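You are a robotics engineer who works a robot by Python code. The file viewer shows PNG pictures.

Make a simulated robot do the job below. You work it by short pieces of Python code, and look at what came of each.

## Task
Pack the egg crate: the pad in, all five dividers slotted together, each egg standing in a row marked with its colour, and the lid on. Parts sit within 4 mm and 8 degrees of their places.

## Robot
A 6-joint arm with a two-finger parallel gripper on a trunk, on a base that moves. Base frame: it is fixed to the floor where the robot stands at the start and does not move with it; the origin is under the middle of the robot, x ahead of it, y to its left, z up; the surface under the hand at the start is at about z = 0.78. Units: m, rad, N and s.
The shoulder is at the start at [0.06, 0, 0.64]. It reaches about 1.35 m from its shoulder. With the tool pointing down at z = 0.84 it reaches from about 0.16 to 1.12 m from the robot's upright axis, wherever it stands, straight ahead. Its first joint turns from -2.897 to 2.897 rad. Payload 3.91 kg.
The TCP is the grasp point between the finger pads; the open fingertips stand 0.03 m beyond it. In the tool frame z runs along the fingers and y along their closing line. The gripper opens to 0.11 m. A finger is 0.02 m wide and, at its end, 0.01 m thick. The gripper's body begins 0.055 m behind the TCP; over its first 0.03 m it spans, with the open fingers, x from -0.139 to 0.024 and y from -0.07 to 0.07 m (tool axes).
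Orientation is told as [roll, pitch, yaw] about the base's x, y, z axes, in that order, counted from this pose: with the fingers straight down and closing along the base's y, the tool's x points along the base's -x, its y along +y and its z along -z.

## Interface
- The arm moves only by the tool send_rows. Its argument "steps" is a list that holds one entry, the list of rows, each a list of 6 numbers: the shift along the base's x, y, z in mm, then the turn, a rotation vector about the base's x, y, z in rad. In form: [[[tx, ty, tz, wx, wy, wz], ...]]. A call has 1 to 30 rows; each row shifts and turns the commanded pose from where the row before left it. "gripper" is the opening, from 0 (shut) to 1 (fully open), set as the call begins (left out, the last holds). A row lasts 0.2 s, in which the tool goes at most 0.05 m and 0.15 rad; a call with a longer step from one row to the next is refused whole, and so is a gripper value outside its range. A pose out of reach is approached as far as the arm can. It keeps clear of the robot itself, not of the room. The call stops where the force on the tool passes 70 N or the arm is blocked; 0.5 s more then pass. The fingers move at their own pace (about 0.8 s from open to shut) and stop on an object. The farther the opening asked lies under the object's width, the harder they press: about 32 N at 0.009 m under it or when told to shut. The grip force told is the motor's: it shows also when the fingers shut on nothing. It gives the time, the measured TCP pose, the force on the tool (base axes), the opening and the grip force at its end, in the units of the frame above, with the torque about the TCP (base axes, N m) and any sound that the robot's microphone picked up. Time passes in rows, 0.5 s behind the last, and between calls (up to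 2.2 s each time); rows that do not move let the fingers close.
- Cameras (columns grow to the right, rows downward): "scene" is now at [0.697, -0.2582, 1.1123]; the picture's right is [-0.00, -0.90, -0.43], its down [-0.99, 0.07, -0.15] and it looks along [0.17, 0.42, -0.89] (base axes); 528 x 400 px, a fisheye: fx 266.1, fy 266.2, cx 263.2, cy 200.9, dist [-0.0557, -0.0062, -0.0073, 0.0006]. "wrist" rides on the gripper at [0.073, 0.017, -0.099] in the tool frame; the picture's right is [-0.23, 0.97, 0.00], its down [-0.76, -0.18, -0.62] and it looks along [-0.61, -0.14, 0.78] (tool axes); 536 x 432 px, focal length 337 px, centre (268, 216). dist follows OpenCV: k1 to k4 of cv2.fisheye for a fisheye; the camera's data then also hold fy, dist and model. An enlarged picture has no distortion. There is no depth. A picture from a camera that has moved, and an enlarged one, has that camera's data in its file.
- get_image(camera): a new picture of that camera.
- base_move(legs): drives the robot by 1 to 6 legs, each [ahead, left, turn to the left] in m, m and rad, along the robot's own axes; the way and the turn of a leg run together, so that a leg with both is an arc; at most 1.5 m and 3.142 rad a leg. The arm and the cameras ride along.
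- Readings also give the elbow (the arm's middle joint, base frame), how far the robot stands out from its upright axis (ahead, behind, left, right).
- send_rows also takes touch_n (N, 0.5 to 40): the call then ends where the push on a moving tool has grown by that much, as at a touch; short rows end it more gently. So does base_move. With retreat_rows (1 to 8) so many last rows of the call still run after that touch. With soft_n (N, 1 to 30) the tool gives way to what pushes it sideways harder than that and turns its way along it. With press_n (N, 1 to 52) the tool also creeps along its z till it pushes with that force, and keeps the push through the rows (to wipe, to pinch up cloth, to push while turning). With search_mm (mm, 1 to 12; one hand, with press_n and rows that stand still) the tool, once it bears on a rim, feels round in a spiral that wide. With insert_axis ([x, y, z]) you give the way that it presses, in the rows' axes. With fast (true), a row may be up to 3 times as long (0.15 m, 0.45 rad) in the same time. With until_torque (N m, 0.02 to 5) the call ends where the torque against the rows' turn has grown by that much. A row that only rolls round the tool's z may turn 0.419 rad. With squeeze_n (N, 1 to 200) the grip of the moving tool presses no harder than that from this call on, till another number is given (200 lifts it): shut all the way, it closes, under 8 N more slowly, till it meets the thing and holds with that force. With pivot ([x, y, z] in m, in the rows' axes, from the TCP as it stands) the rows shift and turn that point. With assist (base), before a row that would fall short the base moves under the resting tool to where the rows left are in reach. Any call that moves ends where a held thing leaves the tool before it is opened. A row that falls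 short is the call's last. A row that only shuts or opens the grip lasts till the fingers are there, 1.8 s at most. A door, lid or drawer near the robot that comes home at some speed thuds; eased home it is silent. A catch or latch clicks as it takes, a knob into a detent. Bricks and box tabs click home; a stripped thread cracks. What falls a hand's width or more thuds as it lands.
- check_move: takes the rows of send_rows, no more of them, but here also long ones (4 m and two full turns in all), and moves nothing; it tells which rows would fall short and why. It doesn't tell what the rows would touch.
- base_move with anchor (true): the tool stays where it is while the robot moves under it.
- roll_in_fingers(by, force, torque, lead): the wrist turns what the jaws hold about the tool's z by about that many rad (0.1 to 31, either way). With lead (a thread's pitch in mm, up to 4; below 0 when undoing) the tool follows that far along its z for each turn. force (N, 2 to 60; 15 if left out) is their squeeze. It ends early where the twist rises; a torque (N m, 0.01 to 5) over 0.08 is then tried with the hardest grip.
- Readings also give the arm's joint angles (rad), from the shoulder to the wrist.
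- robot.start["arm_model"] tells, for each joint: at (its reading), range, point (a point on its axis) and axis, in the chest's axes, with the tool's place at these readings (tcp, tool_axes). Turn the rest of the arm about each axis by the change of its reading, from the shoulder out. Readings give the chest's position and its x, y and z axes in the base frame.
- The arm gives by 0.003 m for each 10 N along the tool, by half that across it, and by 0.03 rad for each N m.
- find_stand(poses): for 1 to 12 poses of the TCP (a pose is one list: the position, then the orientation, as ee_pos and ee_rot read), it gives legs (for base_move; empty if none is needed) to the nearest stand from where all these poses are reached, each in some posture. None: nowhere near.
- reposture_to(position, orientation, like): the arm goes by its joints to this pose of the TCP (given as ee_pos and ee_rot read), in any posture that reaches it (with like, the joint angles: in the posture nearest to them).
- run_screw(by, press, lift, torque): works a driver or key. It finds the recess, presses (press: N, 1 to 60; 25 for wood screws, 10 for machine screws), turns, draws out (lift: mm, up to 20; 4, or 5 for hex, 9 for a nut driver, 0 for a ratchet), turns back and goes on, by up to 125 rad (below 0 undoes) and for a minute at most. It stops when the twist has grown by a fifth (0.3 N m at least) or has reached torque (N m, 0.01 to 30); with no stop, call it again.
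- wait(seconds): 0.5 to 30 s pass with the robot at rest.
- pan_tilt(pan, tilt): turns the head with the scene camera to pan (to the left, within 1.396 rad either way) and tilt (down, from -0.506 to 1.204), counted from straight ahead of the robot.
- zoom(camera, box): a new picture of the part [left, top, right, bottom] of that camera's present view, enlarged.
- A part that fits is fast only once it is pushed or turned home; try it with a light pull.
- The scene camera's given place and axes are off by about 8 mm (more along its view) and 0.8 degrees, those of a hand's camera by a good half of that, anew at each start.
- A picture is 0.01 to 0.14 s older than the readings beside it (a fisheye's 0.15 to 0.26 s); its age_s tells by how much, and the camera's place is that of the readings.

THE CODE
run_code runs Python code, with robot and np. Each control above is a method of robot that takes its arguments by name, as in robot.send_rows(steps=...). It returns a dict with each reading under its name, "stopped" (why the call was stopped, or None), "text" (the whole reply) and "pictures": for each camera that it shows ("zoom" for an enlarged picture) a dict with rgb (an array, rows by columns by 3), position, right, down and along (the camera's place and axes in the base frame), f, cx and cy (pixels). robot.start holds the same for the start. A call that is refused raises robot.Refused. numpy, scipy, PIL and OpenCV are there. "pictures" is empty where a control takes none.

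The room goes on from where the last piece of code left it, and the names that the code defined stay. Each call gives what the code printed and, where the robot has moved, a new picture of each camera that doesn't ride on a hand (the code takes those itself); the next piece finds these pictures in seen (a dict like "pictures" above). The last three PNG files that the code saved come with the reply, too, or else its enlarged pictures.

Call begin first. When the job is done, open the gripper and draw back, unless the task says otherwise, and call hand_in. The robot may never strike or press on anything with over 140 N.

Request:
begin()

```text
The code runs in /workdir/runs/start0.
t: 0.0
ee_pos: [0.5702, -0.2982, 1.0671]
ee_rot: [0.002, 0.002, 0.001]
contact_force: [-0.6, -0.9, 0.5]
wrist_torque: [0.05, 0.0, -0.03]
grip_width: 0.1099
finger_force: 0.0
joint angles: [0.531, -0.009, 0.0, 1.587, 0.0, 1.562, -0.531]
elbow: [0.094, -0.0216, 1.232]
robot x, y, heading: [-0.0011, -0.0009, 0.001]
stands out: [0.711, 0.305, 0.305, 0.369]
chest position: [0.061, -0.0006, 0.6385]
chest axes: [[1.0, 0.0, -0.0027], [0.0, 1.0, 0.001], [0.0027, -0.001, 1.0]]
head pan, tilt: [0.442, -0.168]
at 0 s; pictures: scene
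```

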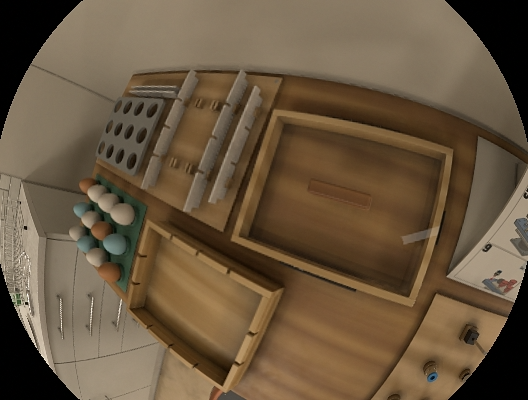

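```python
import numpy as np, cv2, json
from PIL import Image
def show(d,depth=0):
    for k,v in d.items():
        if isinstance(v,dict):
            print(' '*depth+k+':'); show(v,depth+2)
        elif isinstance(v,np.ndarray) and v.size>30: print(' '*depth,k,v.shape)
        else: print(' '*depth,k,v)
show(robot.start)
w=robot.get_image(camera='wrist')
show(w)
Image.fromarray(w['pictures']['wrist']['rgb']).resize((1072,864),Image.LANCZOS).save('w.png')
s=robot.start['pictures']['scene']
Image.fromarray(s['rgb']).resize((1584,1200),Image.LANCZOS).save('s.png')
```

```text
stopped None
 text t: 0.0
ee_pos: [0.5702, -0.2982, 1.0671]
ee_rot: [0.002, 0.002, 0.001]
contact_force: [-0.6, -0.9, 0.5]
wrist_torque: [0.05, 0.0, -0.03]
grip_width: 0.1099
finger_force: 0.0
joint angles: [0.531, -0.009, 0.0, 1.587, 0.0, 1.562, -0.531]
elbow: [0.094, -0.0216, 1.232]
robot x, y, heading: [-0.0011, -0.0009, 0.001]
stands out: [0.711, 0.305, 0.305, 0.369]
chest position: [0.061, -0.0006, 0.6385]
chest axes: [[1.0, 0.0, -0.0027], [0.0, 1.0, 0.001], [0.0027, -0.001, 1.0]]
head pan, tilt: [0.442, -0.168]
 t 0.0
 ee_pos [0.5702, -0.2982, 1.0671]
 ee_rot [0.002, 0.002, 0.001]
 contact_force [-0.6, -0.9, 0.5]
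 wrist_torque [0.05, 0.0, -0.03]
 grip_width 0.1099
 finger_force 0.0
 joint angles [0.531, -0.009, 0.0, 1.587, 0.0, 1.562, -0.531]
 elbow [0.094, -0.0216, 1.232]
 robot x, y, heading [-0.0011, -0.0009, 0.001]
 stands out [0.711, 0.305, 0.305, 0.369]
 chest position [0.061, -0.0006, 0.6385]
 chest axes [[1.0, 0.0, -0.0027], [0.0, 1.0, 0.001], [0.0027, -0.001, 1.0]]
 head pan, tilt [0.442, -0.168]
pictures:
  scene:
     position [ 0.697  -0.2582  1.1123]
     right [-5.000e-04 -9.040e-01 -4.275e-01]
     down [-0.9861  0.0715 -0.1499]
     along [ 0.166   0.4215 -0.8915]
     f 266.1
     cx 263.2
     cy 200.9
     fy 266.2
     dist [-0.0557 -0.0062 -0.0073  0.0006]
     model fisheye
     age_s 0.188
     rgb (400, 528, 3)
  wrist:
     position [ 0.4969 -0.2804  1.1666]
     right [0.227  0.9739 0.0011]
     down [ 0.7626 -0.1785  0.6218]
     along [ 0.6057 -0.1403 -0.7832]
     f 337.1
     cx 268.0
     cy 216.0
     age_s 0.106
     rgb (432, 536, 3)
arm_model:
   at [0.53041, -0.00942, 0.0, 1.58738, 0.0007, 1.56224, -0.53023]
   range [[-2.86234, 2.86234], [-1.46608, 2.05949], [0.0, 0.0], [0.03491, 2.56563], [-2.86234, 2.86234], [-2.00713, 2.00713], [-3.00197, 3.00197]]
   point [[-0.0013, 0.0005, -0.1493], [-0.0017, 0.0007, 0.0007], [-0.0037, 0.0017, 0.1785], [0.0317, -0.0193, 0.594], [0.1829, -0.108, 0.6395], [0.5039, -0.2962, 0.638], [0.5042, -0.2963, 0.568]]
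   axis [[0.0027, -0.001, -1.0], [0.5059, 0.8626, 0.0005], [0.0, 0.0, 0.0], [0.5059, 0.8626, 0.0005], [0.8626, -0.5059, -0.0041], [0.5059, 0.8626, 0.0013], [0.0044, -0.0011, -1.0]]
   slides [False, False, False, False, False, False, False]
   tcp [0.5048, -0.2964, 0.433]
   tool_axes [[-1.0, 0.0001, -0.0044], [0.0001, 1.0, -0.0011], [0.0044, -0.0011, -1.0]]
 stopped None
 text taken
 taken 
pictures:
  wrist:
     position [ 0.4969 -0.2804  1.1666]
     right [0.227  0.9739 0.0011]
     down [ 0.7626 -0.1785  0.6218]
     along [ 0.6057 -0.1403 -0.7832]
     f 337.1
     cx 268.0
     cy 216.0
     age_s 0.106
     rgb (432, 536, 3)
at 0 s; pictures: w.png, s.png
```

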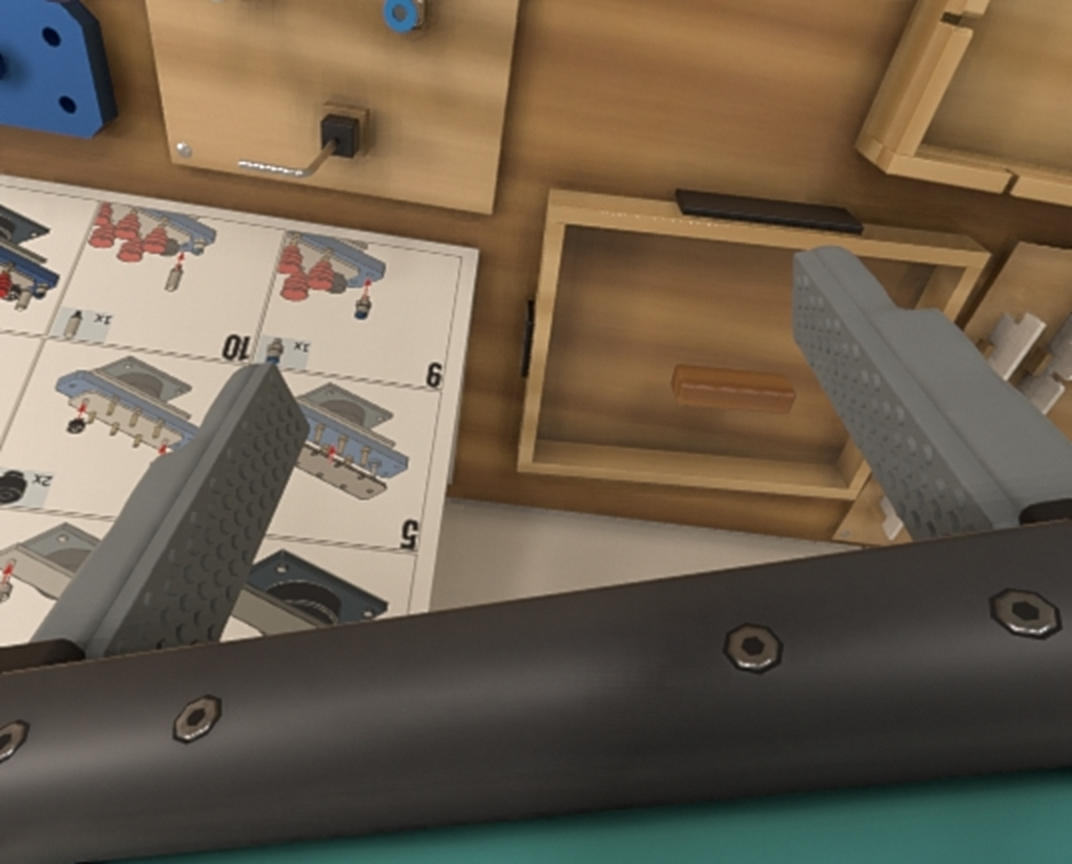

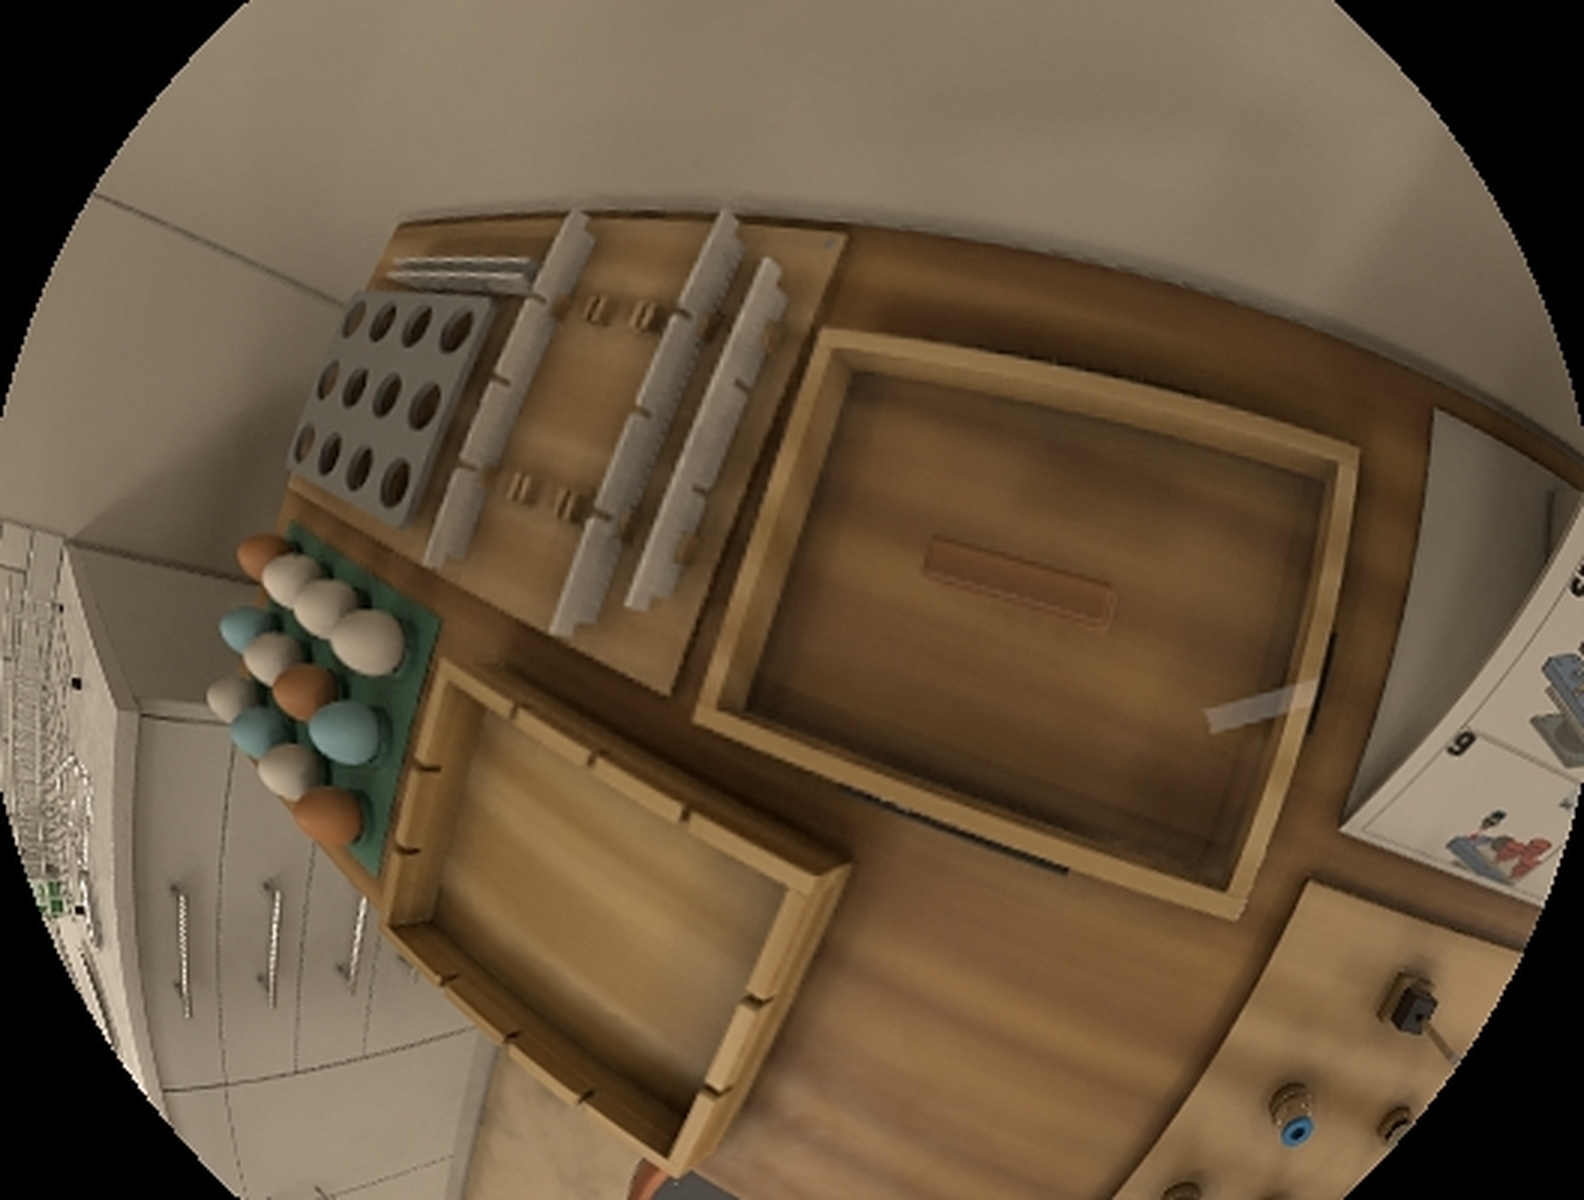

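```python
def Z(cam,box,name):
    r=robot.zoom(camera=cam,box=box)
    p=r['pictures']['zoom']
    Image.fromarray(p['rgb']).save(name)
    return p
p=Z('scene',[90,55,290,235],'z1.png'); show(p)
p=Z('scene',[60,160,300,400],'z2.png')
p=Z('scene',[220,90,470,320],'z3.png')
```

```text
 position [ 0.697  -0.2582  1.1123]
 right [-5.000e-04 -9.040e-01 -4.275e-01]
 down [-0.9861  0.0715 -0.1499]
 along [ 0.166   0.4215 -0.8915]
 f 491.0
 cx 471.3
 cy 423.7
 age_s 0.188
 rgb (528, 528, 3)
at 0 s; pictures: z1.png, z2.png, z3.png
```

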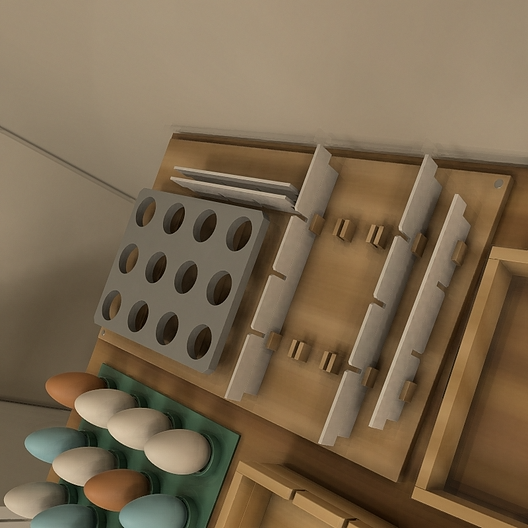

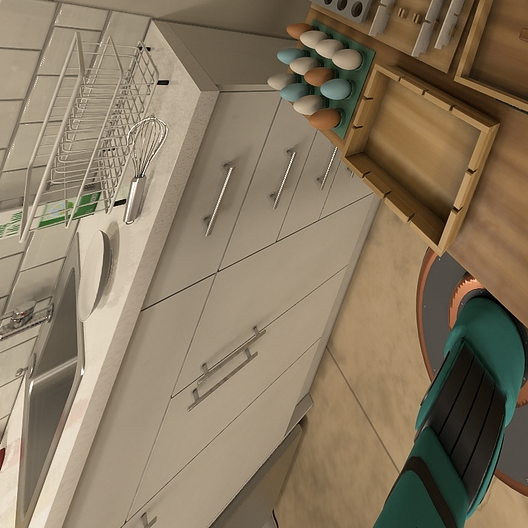

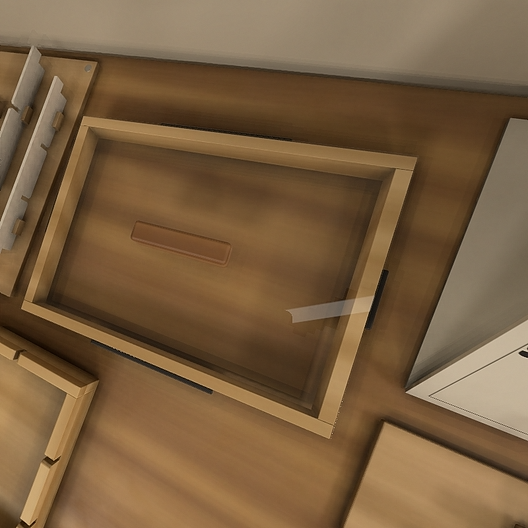

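```python
from scipy.spatial.transform import Rotation as Rot
R0=np.diag([-1.,1,-1])
def rpy2R(rpy): return Rot.from_euler('xyz',rpy).as_matrix()@R0
def R2rpy(R): return Rot.from_matrix(R@R0.T).as_euler('xyz')
S={'last':robot.start}
S['cmd_p']=np.array(robot.start['ee_pos']); S['cmd_R']=rpy2R(robot.start['ee_rot'])
def brief(r):
    print('pos',np.round(r['ee_pos'],4),'rot',r['ee_rot'],'F',r['contact_force'],'T',r.get('wrist_torque'),'w',r['grip_width'],'ff',r['finger_force'],'stop',r['stopped'])
def mkrows(p0,R0_,p1,R1,step=0.04,astep=0.12):
    d=np.array(p1)-p0; rv=Rot.from_matrix(R1@R0_.T).as_rotvec()
    n=int(max(1,np.ceil(np.linalg.norm(d)/step),np.ceil(np.linalg.norm(rv)/astep)))
    return [list(map(float,np.r_[d/n*1000,rv/n]))]*n
r=robot.send_rows(steps=[mkrows(S['cmd_p'],S['cmd_R'],[0.57,-0.1,1.1],rpy2R([0,0,0]))])
print(r['text']); print(r['pictures'].keys())
for k,v in r['pictures'].items(): show(v)
```

```text
t: 2.4
ee_pos: [0.5694, -0.1003, 1.1016]
ee_rot: [0.002, 0.002, 0.001]
contact_force: [-0.7, 0.5, 0.7]
wrist_torque: [0.01, 0.01, 0.01]
grip_width: 0.1099
finger_force: 0.2
joint angles: [0.194, -0.124, 0.0, 1.644, 0.002, 1.623, -0.194]
elbow: [0.0346, 0.0057, 1.2349]
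joints allow a turn about the tool's z of: [3.142, -2.793]
robot x, y, heading: [-0.0011, -0.0009, 0.001]
stands out: [0.71, 0.305, 0.305, 0.305]
chest position: [0.0608, -0.0001, 0.6385]
chest axes: [[1.0, 0.0001, -0.0023], [-0.0001, 1.0, 0.0003], [0.0023, -0.0003, 1.0]]
head pan, tilt: [0.442, -0.168]
dict_keys([])
at 2 s; pictures: scene
```

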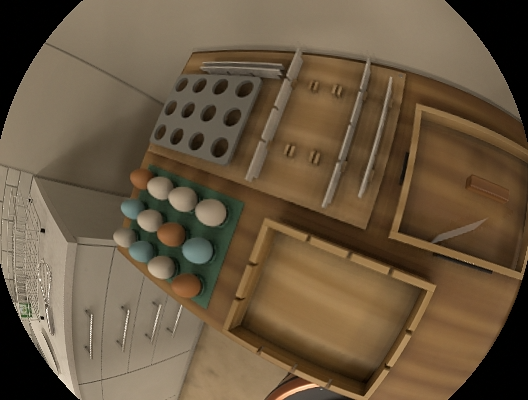

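```python
show(seen['scene'])
r=robot.pan_tilt(pan=0,tilt=0.0)
print(r['text'])
s=robot.get_image(camera='scene')['pictures']['scene']; show(s)
Image.fromarray(s['rgb']).resize((1056,800),Image.LANCZOS).save('s.png')
```

```text
position [ 0.6958 -0.0593  1.1457]
 right [-9.000e-04 -9.040e-01 -4.276e-01]
 down [-0.9862  0.0715 -0.149 ]
 along [ 0.1653  0.4216 -0.8916]
 f 266.1
 cx 263.2
 cy 200.9
 fy 266.2
 dist [-0.0557 -0.0062 -0.0073  0.0006]
 model fisheye
 age_s 0.193
 rgb (400, 528, 3)
t: 3.7
ee_pos: [0.5695, -0.1003, 1.1016]
ee_rot: [0.002, 0.002, 0.001]
contact_force: [-0.2, 0.0, -0.2]
wrist_torque: [-0.03, 0.01, 0.0]
grip_width: 0.1099
finger_force: 0.1
joint angles: [0.194, -0.124, 0.0, 1.642, 0.002, 1.623, -0.194]
elbow: [0.0346, 0.0057, 1.2349]
robot x, y, heading: [-0.0011, -0.0009, 0.001]
stands out: [0.696, 0.305, 0.305, 0.305]
chest position: [0.0608, -0.0001, 0.6385]
chest axes: [[1.0, 0.0, -0.0024], [0.0, 1.0, 0.0003], [0.0024, -0.0003, 1.0]]
head pan, tilt: [0.0, 0.0]
 position [ 0.6793 -0.0999  1.131 ]
 right [-2.e-04 -1.e+00 -5.e-04]
 down [-1.0e+00  2.0e-04  2.5e-03]
 along [-2.5e-03  5.0e-04 -1.0e+00]
 f 266.1
 cx 263.2
 cy 200.9
 fy 266.2
 dist [-0.0557 -0.0062 -0.0073  0.0006]
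 model fisheye
 age_s 0.186
 rgb (400, 528, 3)
at 4 s; pictures: scene, s.png
```

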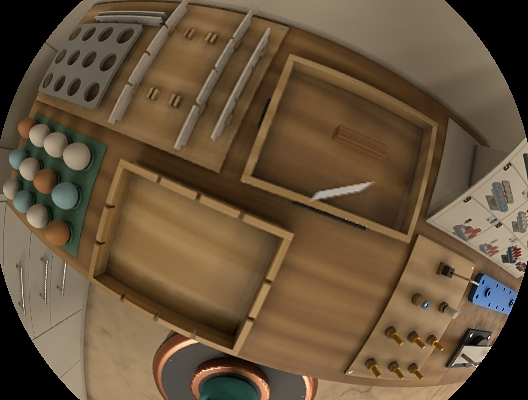

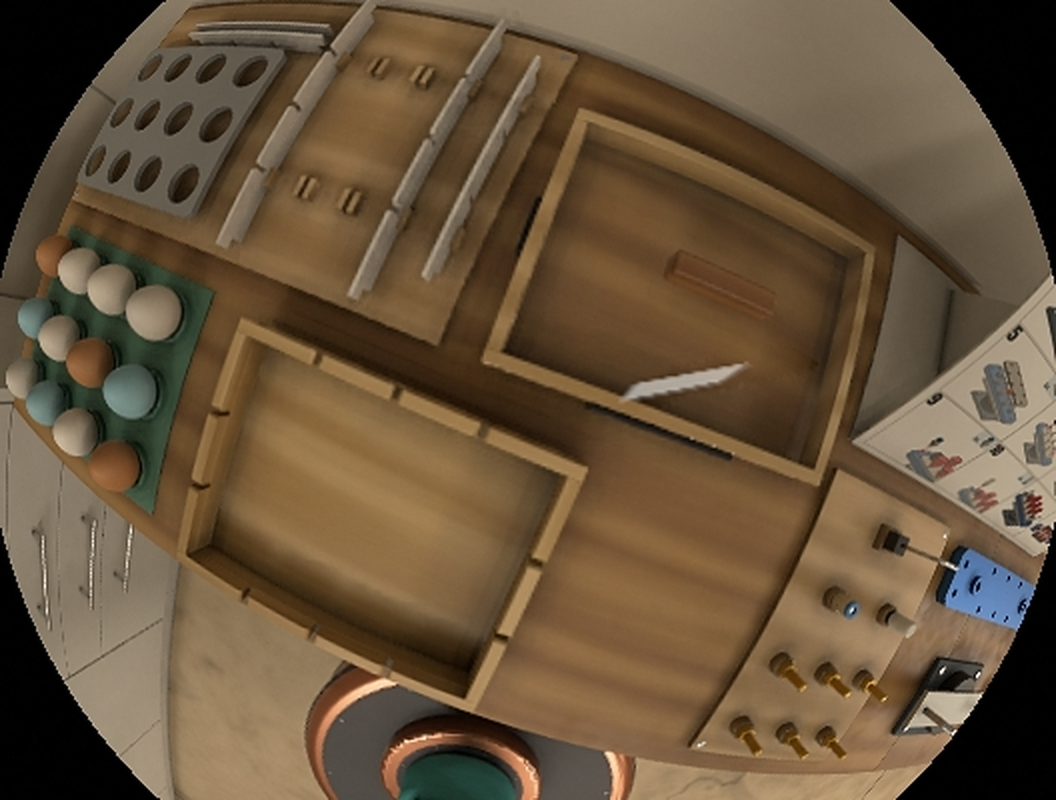

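```python
import pickle,os
S['r']=r
def cur():
    r=S['r']; return np.array(r['ee_pos']), rpy2R(r['ee_rot'])
def send(rows,**kw):
    r=robot.send_rows(steps=[[list(map(float,x)) for x in rows]],**kw); S['r']=r; return r
def goto(p,rpy=None,R=None,step=0.04,astep=0.12,fix=1,quiet=False,**kw):
    p0,Rc=cur()
    if R is None: R=Rc if rpy is None else rpy2R(rpy)
    rows=mkrows(p0,Rc,p,R,step,astep)
    while rows:
        r=send(rows[:30],**kw); rows=rows[30:]
        if r['stopped']: 
            print('STOPPED',r['stopped']); brief(r); return r
    for i in range(fix):
        p0,Rc=cur()
        if np.linalg.norm(p0-p)>0.0004 or np.linalg.norm(Rot.from_matrix(R@Rc.T).as_rotvec())>0.003:
            kw.pop('gripper',None)
            r=send(mkrows(p0,Rc,p,R,step,astep),**kw)
    if not quiet: brief(r)
    return r
PICS={}
def snap(cam,name=None,box=None):
    if box is None: p=robot.get_image(camera=cam)['pictures'][cam]
    else: p=robot.zoom(camera=cam,box=[float(b) for b in box])['pictures']['zoom']
    p=dict(p); p['ee_pos']=np.array(S['r']['ee_pos']); p['ee_rot']=np.array(S['r']['ee_rot']); p['cam']=cam; p['head']=tuple(S['r']['head pan, tilt'])
    for k in ['position','right','down','along']: p[k]=np.array(p[k],float)
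    if name: PICS[name]=p
    return p
def save(p,name,scale=1):
    im=p['rgb'] if isinstance(p,dict) else p
    im=Image.fromarray(im)
    if scale!=1: im=im.resize((int(im.width*scale),int(im.height*scale)),Image.LANCZOS)
    im.save(name)
def camRt(p):
    Rm=np.array([p['right'],p['down'],p['along']]).T
    U,_,Vt=np.linalg.svd(Rm); return U@Vt, np.array(p['position'])
def proj(p,X):
    Rm,t=camRt(p); Xc=(np.asarray(X,float)-t)@Rm
    if p.get('model')=='fisheye':
        rr=np.hypot(Xc[...,0],Xc[...,1]); th=np.arctan2(rr,Xc[...,2]); k=p['dist']
        td=th*(1+k[0]*th**2+k[1]*th**4+k[2]*th**6+k[3]*th**8); s=td/np.maximum(rr,1e-12)
        return np.stack([p['cx']+p['f']*Xc[...,0]*s,p['cy']+p['fy']*Xc[...,1]*s],-1)
    return np.stack([p['cx']+p['f']*Xc[...,0]/Xc[...,2],p['cy']+p['f']*Xc[...,1]/Xc[...,2]],-1)
def ray(p,uv):
    Rm,t=camRt(p); uv=np.asarray(uv,float)
    x=(uv[...,0]-p['cx'])/p['f']; y=(uv[...,1]-p['cy'])/p.get('fy',p['f'])
    if p.get('model')=='fisheye':
        td=np.hypot(x,y); th=td.copy(); k=p['dist']
        for i in range(20): th=td/(1+k[0]*th**2+k[1]*th**4+k[2]*th**6+k[3]*th**8)
        s=np.sin(th)/np.maximum(td,1e-12); d=np.stack([x*s,y*s,np.cos(th)],-1)
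    else:
        d=np.stack([x,y,np.ones_like(x)],-1); d=d/np.linalg.norm(d,axis=-1,keepdims=True)
    return t,d@Rm.T
def onz(p,uv,z):
    t,d=ray(p,uv); return t+d*((z-t[2])/d[...,2])[...,None]
s=snap('scene','a0')
for n,uv in dict(crate=(190,250),lid=(350,150),eggs=(45,180),pad=(90,62),div=(190,75)).items(): print(n,onz(s,uv,0.8))
print(onz(s,[(122,160),(293,234),(236,354),(89,277)],0.83))
```

```text
crate [ 0.61463278 -0.00448328  0.8       ]
lid [ 0.74550434 -0.21413907  0.8       ]
eggs [0.71560375 0.28725404 0.8       ]
pad [0.92754783 0.21083619 0.8       ]
div [0.85656169 0.00379996 0.8       ]
[[ 0.73139374  0.08262463  0.83      ]
 [ 0.64068977 -0.13383182  0.83      ]
 [ 0.4769176  -0.06387244  0.83      ]
 [ 0.56867588  0.15198773  0.83      ]]
at 4 s; pictures: none, as the robot has not moved
```

```python
yaw0=np.radians(-23)
def cam_over(x,y,z,yaw=yaw0):
    R=rpy2R([0,0,yaw]); off=R@np.array([-0.110,0,-0.029])
    return goto(np.array([x,y,z])-off,[0,0,yaw])
cam_over(0.605,0.01,1.12)
s=snap('scene','b0'); save(s,'s.png',2)
z=snap('scene','b0z',[124,61,404,341]); save(z,'z1.png',2); show(z)
w=snap('wrist','b0w'); save(w,'w.png',2)
```

```text
pos [0.503  0.0531 1.0902] rot [0.002, 0.001, -0.406] F [-0.6, 0.4, -0.4] T [0.05, -0.03, 0.0] w 0.1099 ff 0.0 stop None
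 position [0.6045 0.0094 1.1197]
 right [-0.3954 -0.9185 -0.0014]
 down [-0.9185  0.3954 -0.0011]
 along [ 1.6e-03  9.0e-04 -1.0e+00]
 f 382.5
 cx 261.9
 cy 263.5
 age_s 0.178
 rgb (528, 528, 3)
 ee_pos [0.503  0.0531 1.0902]
 ee_rot [ 0.002  0.001 -0.406]
 cam scene
 head (0.0, 0.0)
at 6 s; pictures: scene, s.png, z1.png, w.png
```

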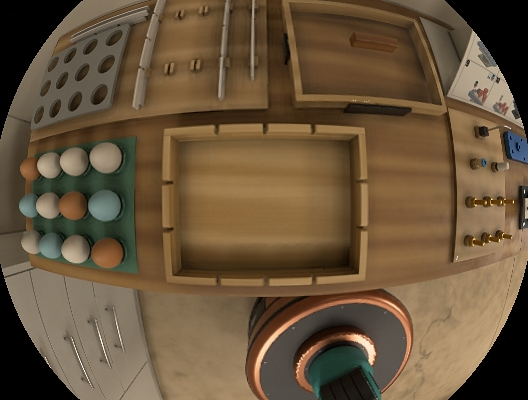

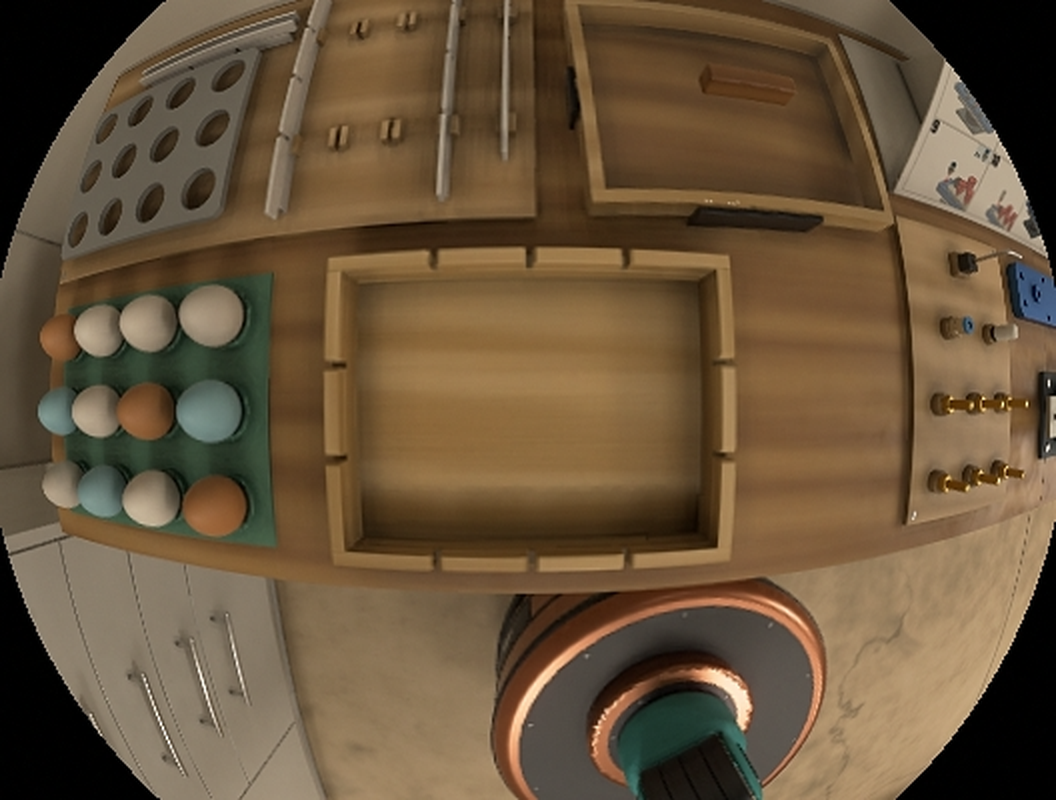

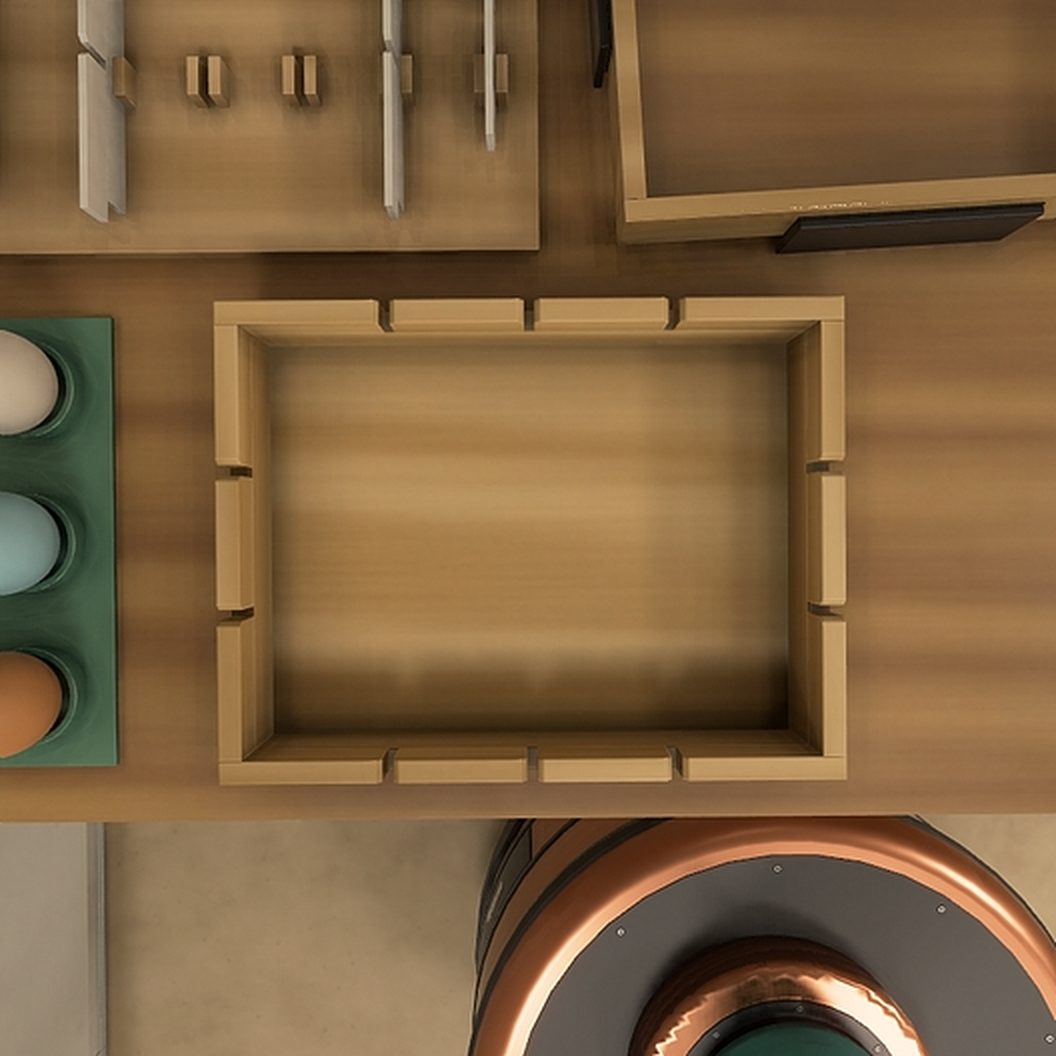

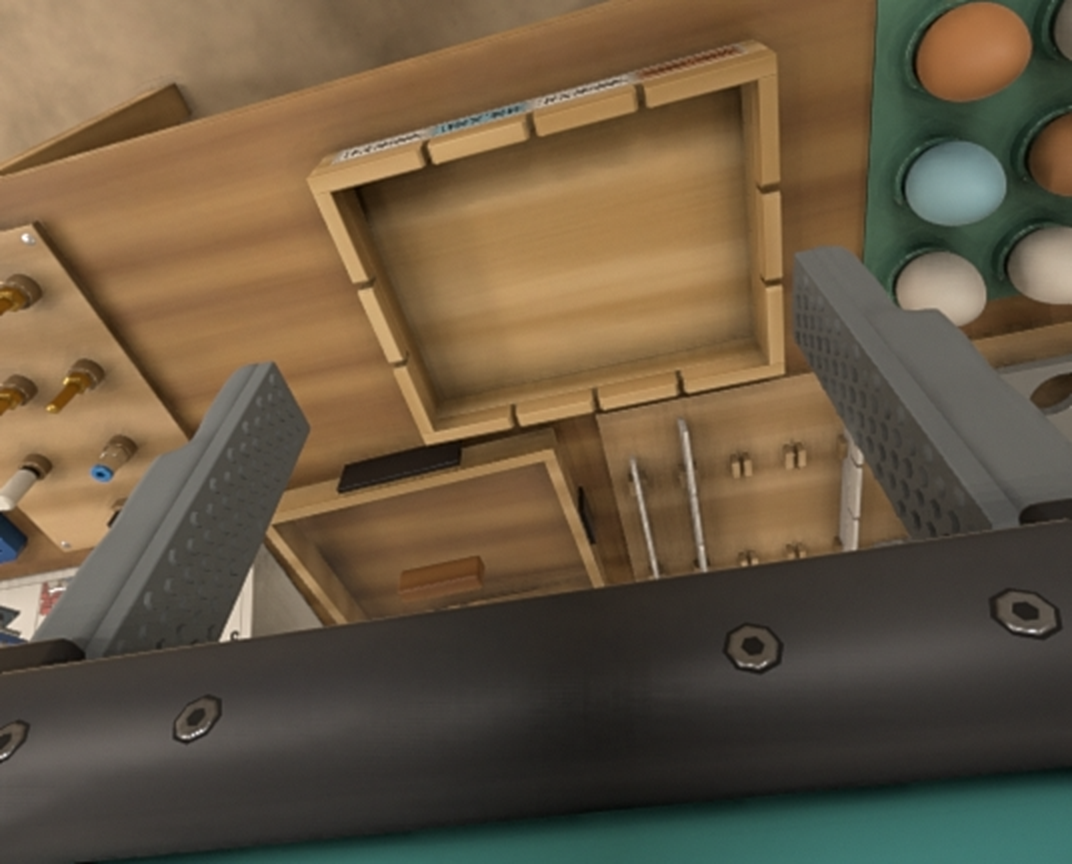

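```python
ex=np.array([np.cos(yaw0),np.sin(yaw0),0]); ey=np.array([-np.sin(yaw0),np.cos(yaw0),0])
c0=np.array([0.605,0.01,0])
q=c0+ex*0.25+ey*0.12
cam_over(q[0],q[1],1.12)
s=snap('scene','b1'); save(s,'s.png',2)
z=snap('scene','b1z',[124,61,404,341]); save(z,'z1.png',2)
w=snap('wrist','b1w'); save(w,'w.png',2)
```

```text
pos [0.7811 0.067  1.0895] rot [-0.002, 0.003, -0.408] F [1.1, 0.5, -0.3] T [-0.01, -0.01, 0.04] w 0.1099 ff 0.0 stop None
at 9 s; pictures: scene, s.png, z1.png, w.png
```

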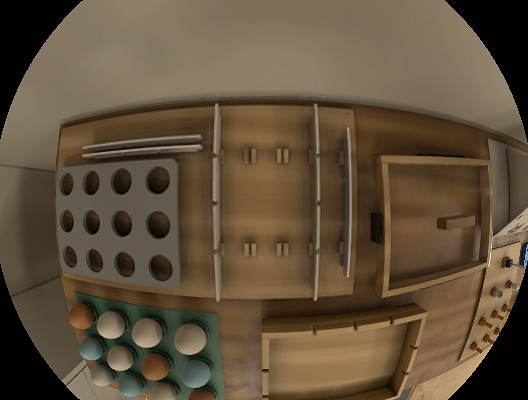

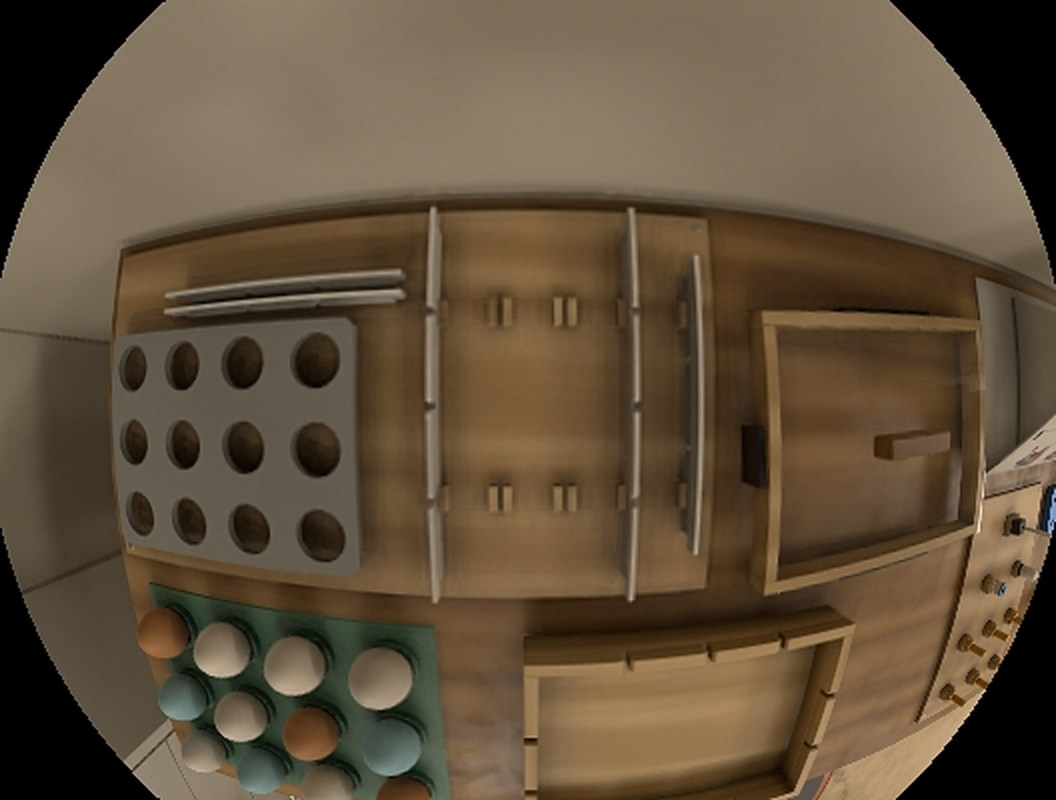

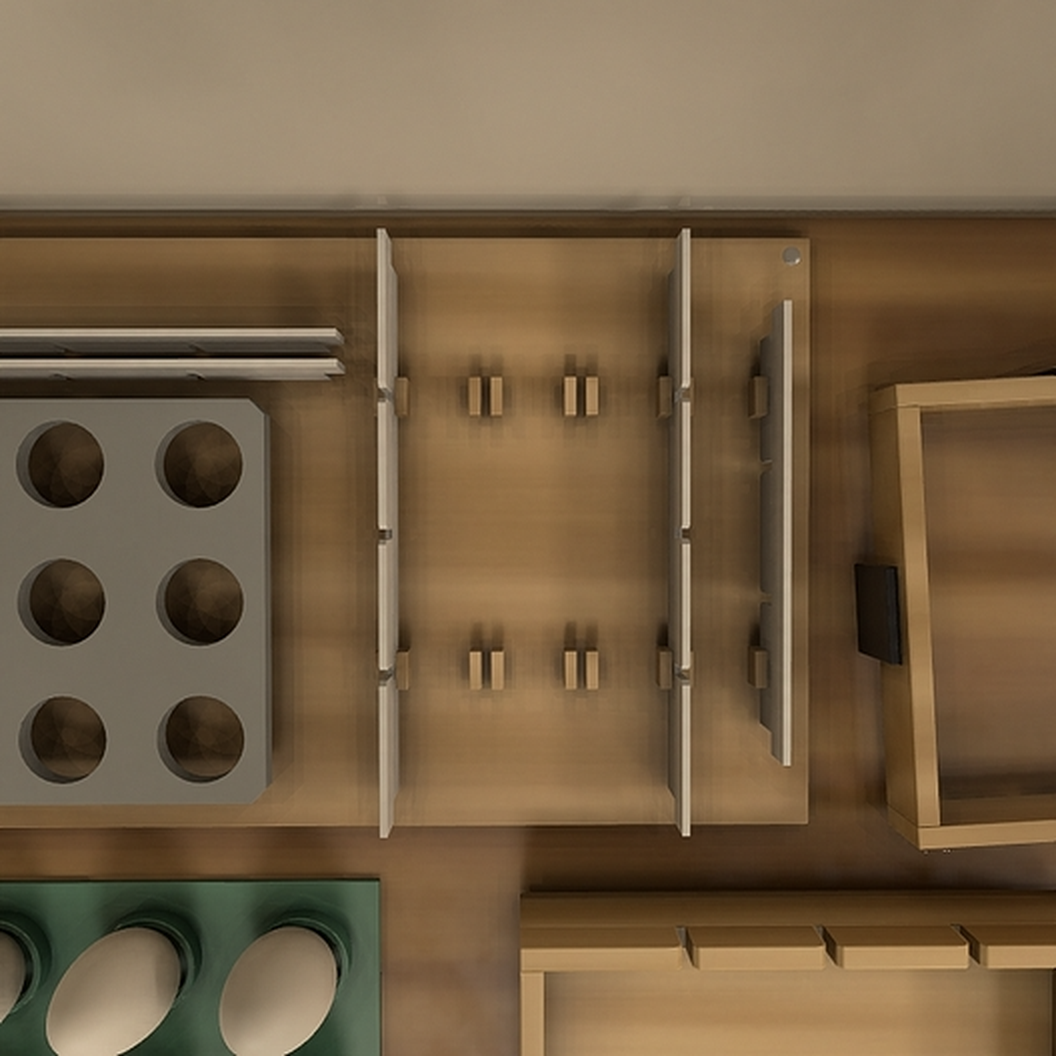

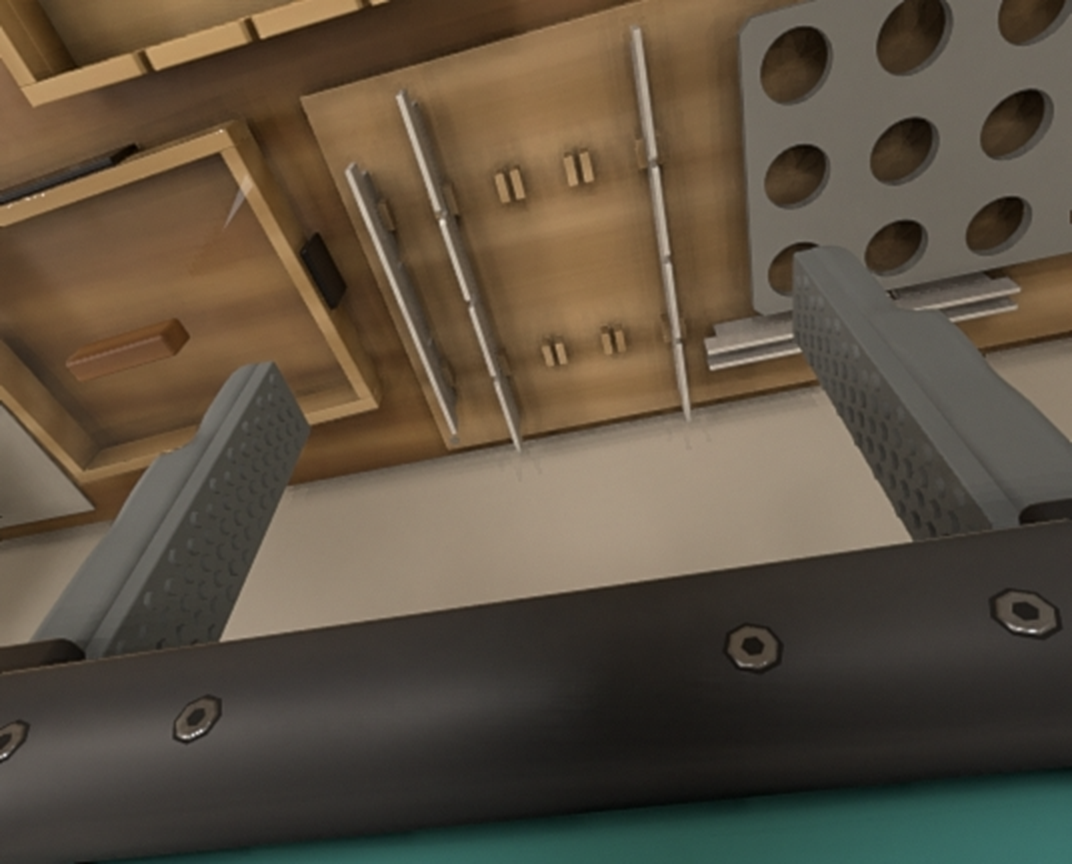

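```python
q=c0+ex*0.25+ey*0.30
cam_over(q[0],q[1],1.12)
s=snap('scene','b2'); save(s,'s.png',2)
z=snap('scene','b2z',[124,61,404,341]); save(z,'z1.png',2)
w=snap('wrist','b2w'); save(w,'w.png',2)
```

```text
pos [0.8498 0.2307 1.0913] rot [0.004, 0.003, -0.397] F [-0.5, -0.4, -0.4] T [-0.01, 0.02, -0.01] w 0.1099 ff 0.0 stop None
at 12 s; pictures: scene, s.png, z1.png, w.png
```

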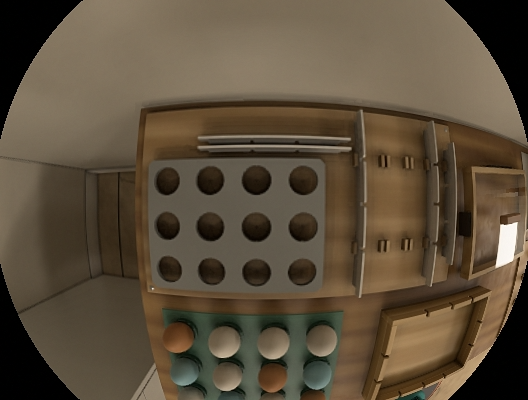

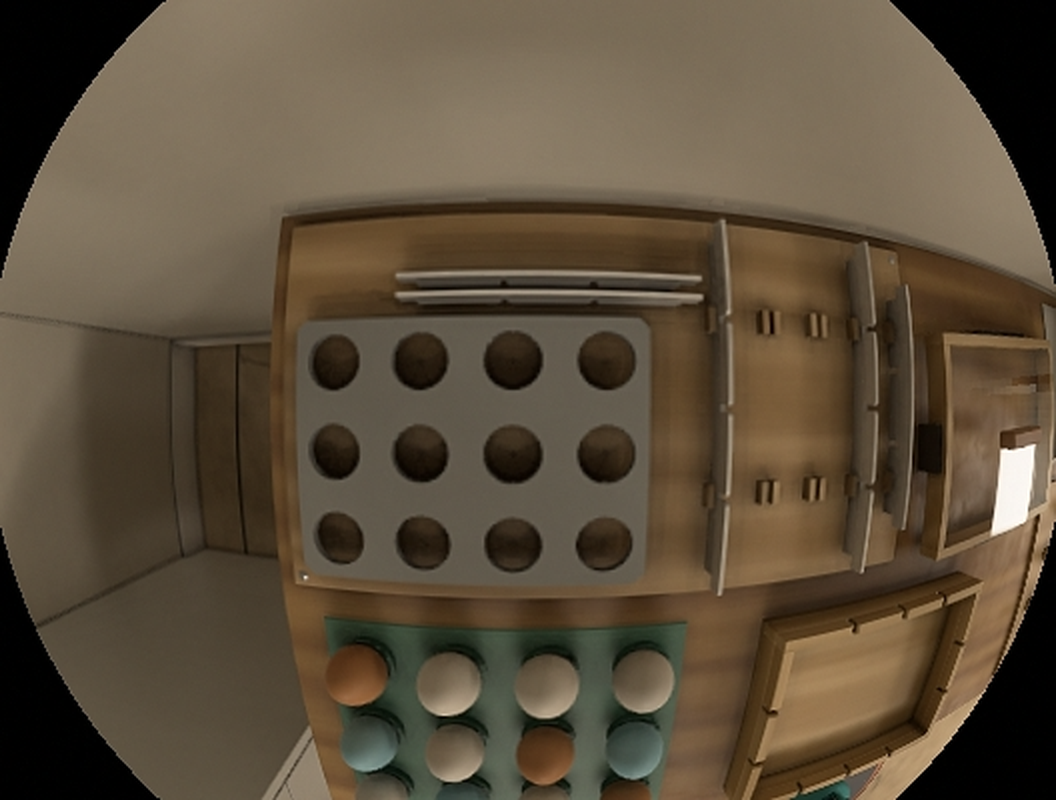

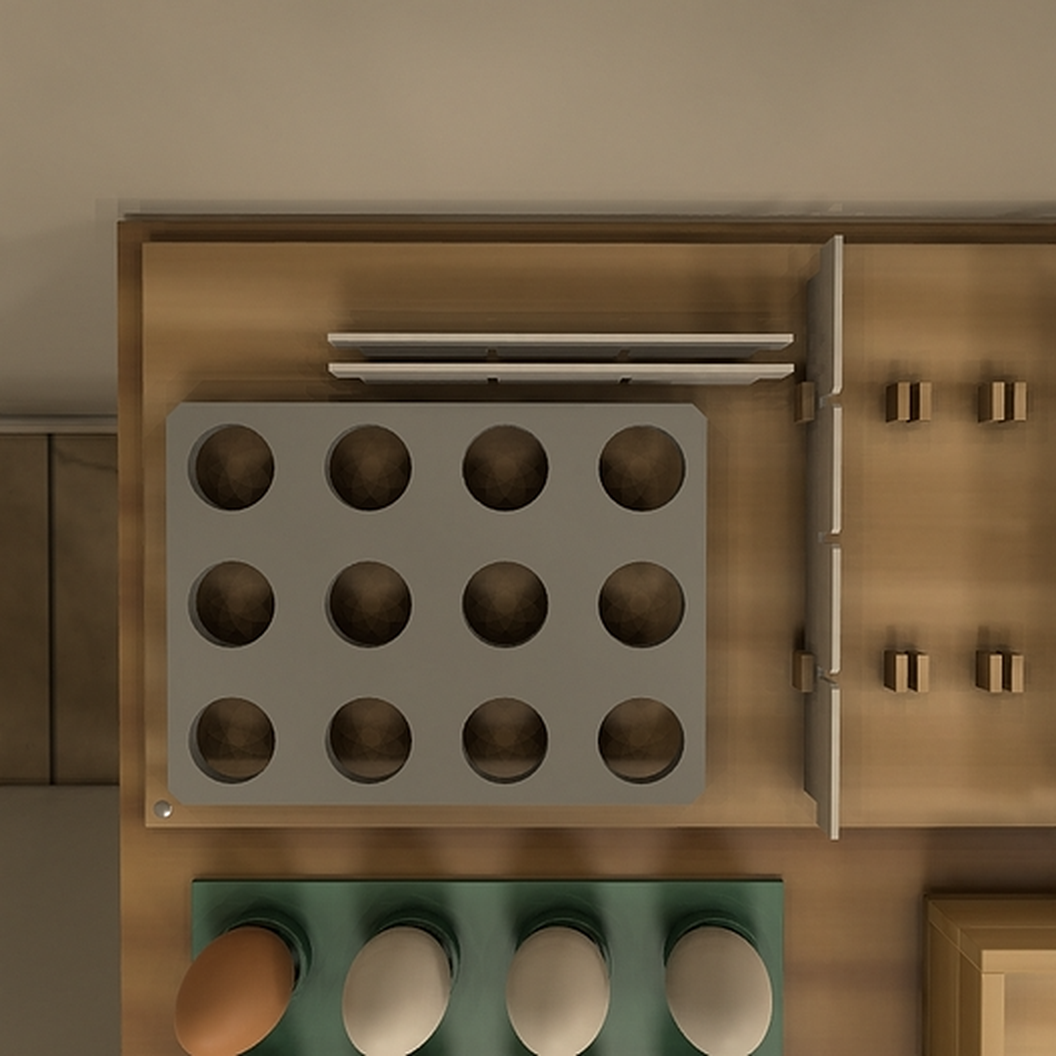

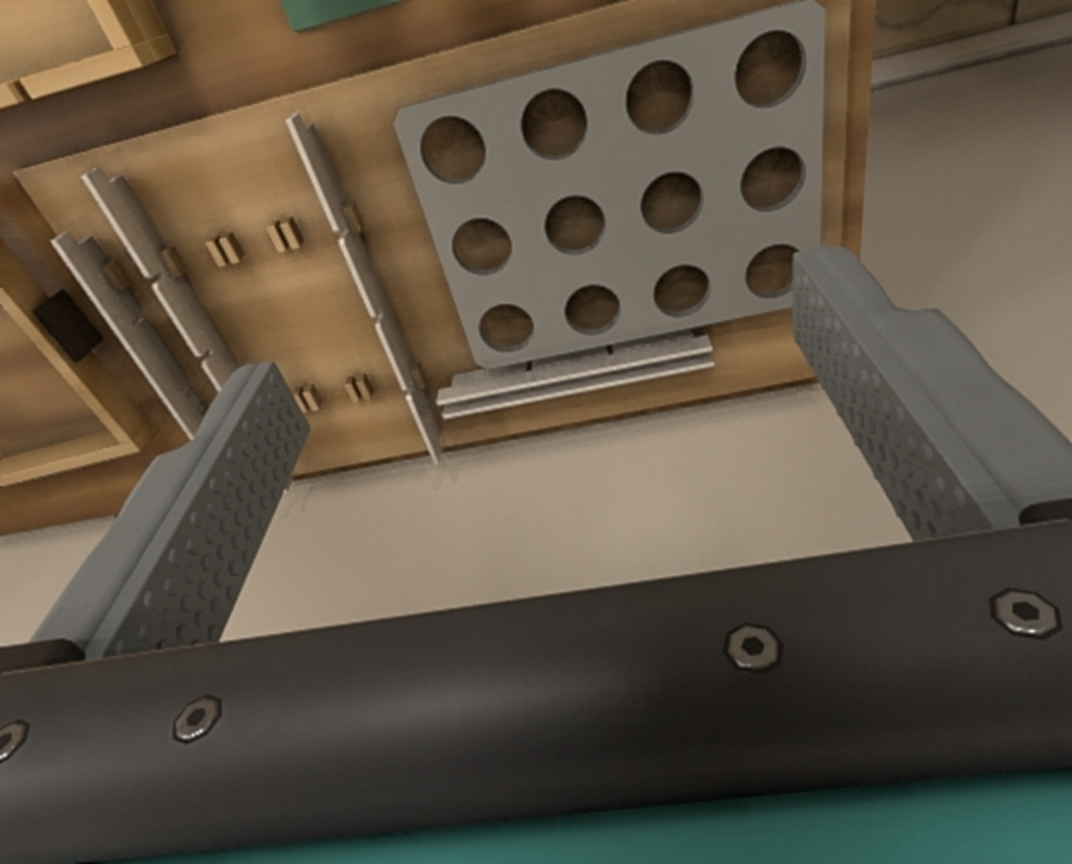

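```python
def zoom_at(cam,X,half,name=None):
    s=snap(cam); uv=proj(s,X)
    W,H=s['rgb'].shape[1],s['rgb'].shape[0]
    u=np.clip(uv[0],half,W-half); v=np.clip(uv[1],half,H-half)
    return snap(cam,name,[u-half,v-half,u+half,v+half])
def W(a,b,z): 
    q=c0+ex*a+ey*b; q[2]=z; return q
q=c0+ex*0.02+ey*0.30
cam_over(q[0],q[1],1.02)
r=robot.pan_tilt(pan=0,tilt=-0.5); S['r']=r
s=snap('scene','b3'); save(s,'s.png',2)
z=zoom_at('scene',W(0.29,0.29,0.82),75,'b3z'); save(z,'z1.png',2)
z=zoom_at('scene',W(0.25,0.12,0.82),75,'b3z2'); save(z,'z2.png',2)
```

```text
pos [0.6381 0.3227 0.992 ] rot [-0.002, 0.003, -0.399] F [0.8, -1.0, 0.5] T [-0.02, -0.02, 0.04] w 0.1099 ff 0.1 stop None
at 17 s; pictures: scene, s.png, z1.png, z2.png
```

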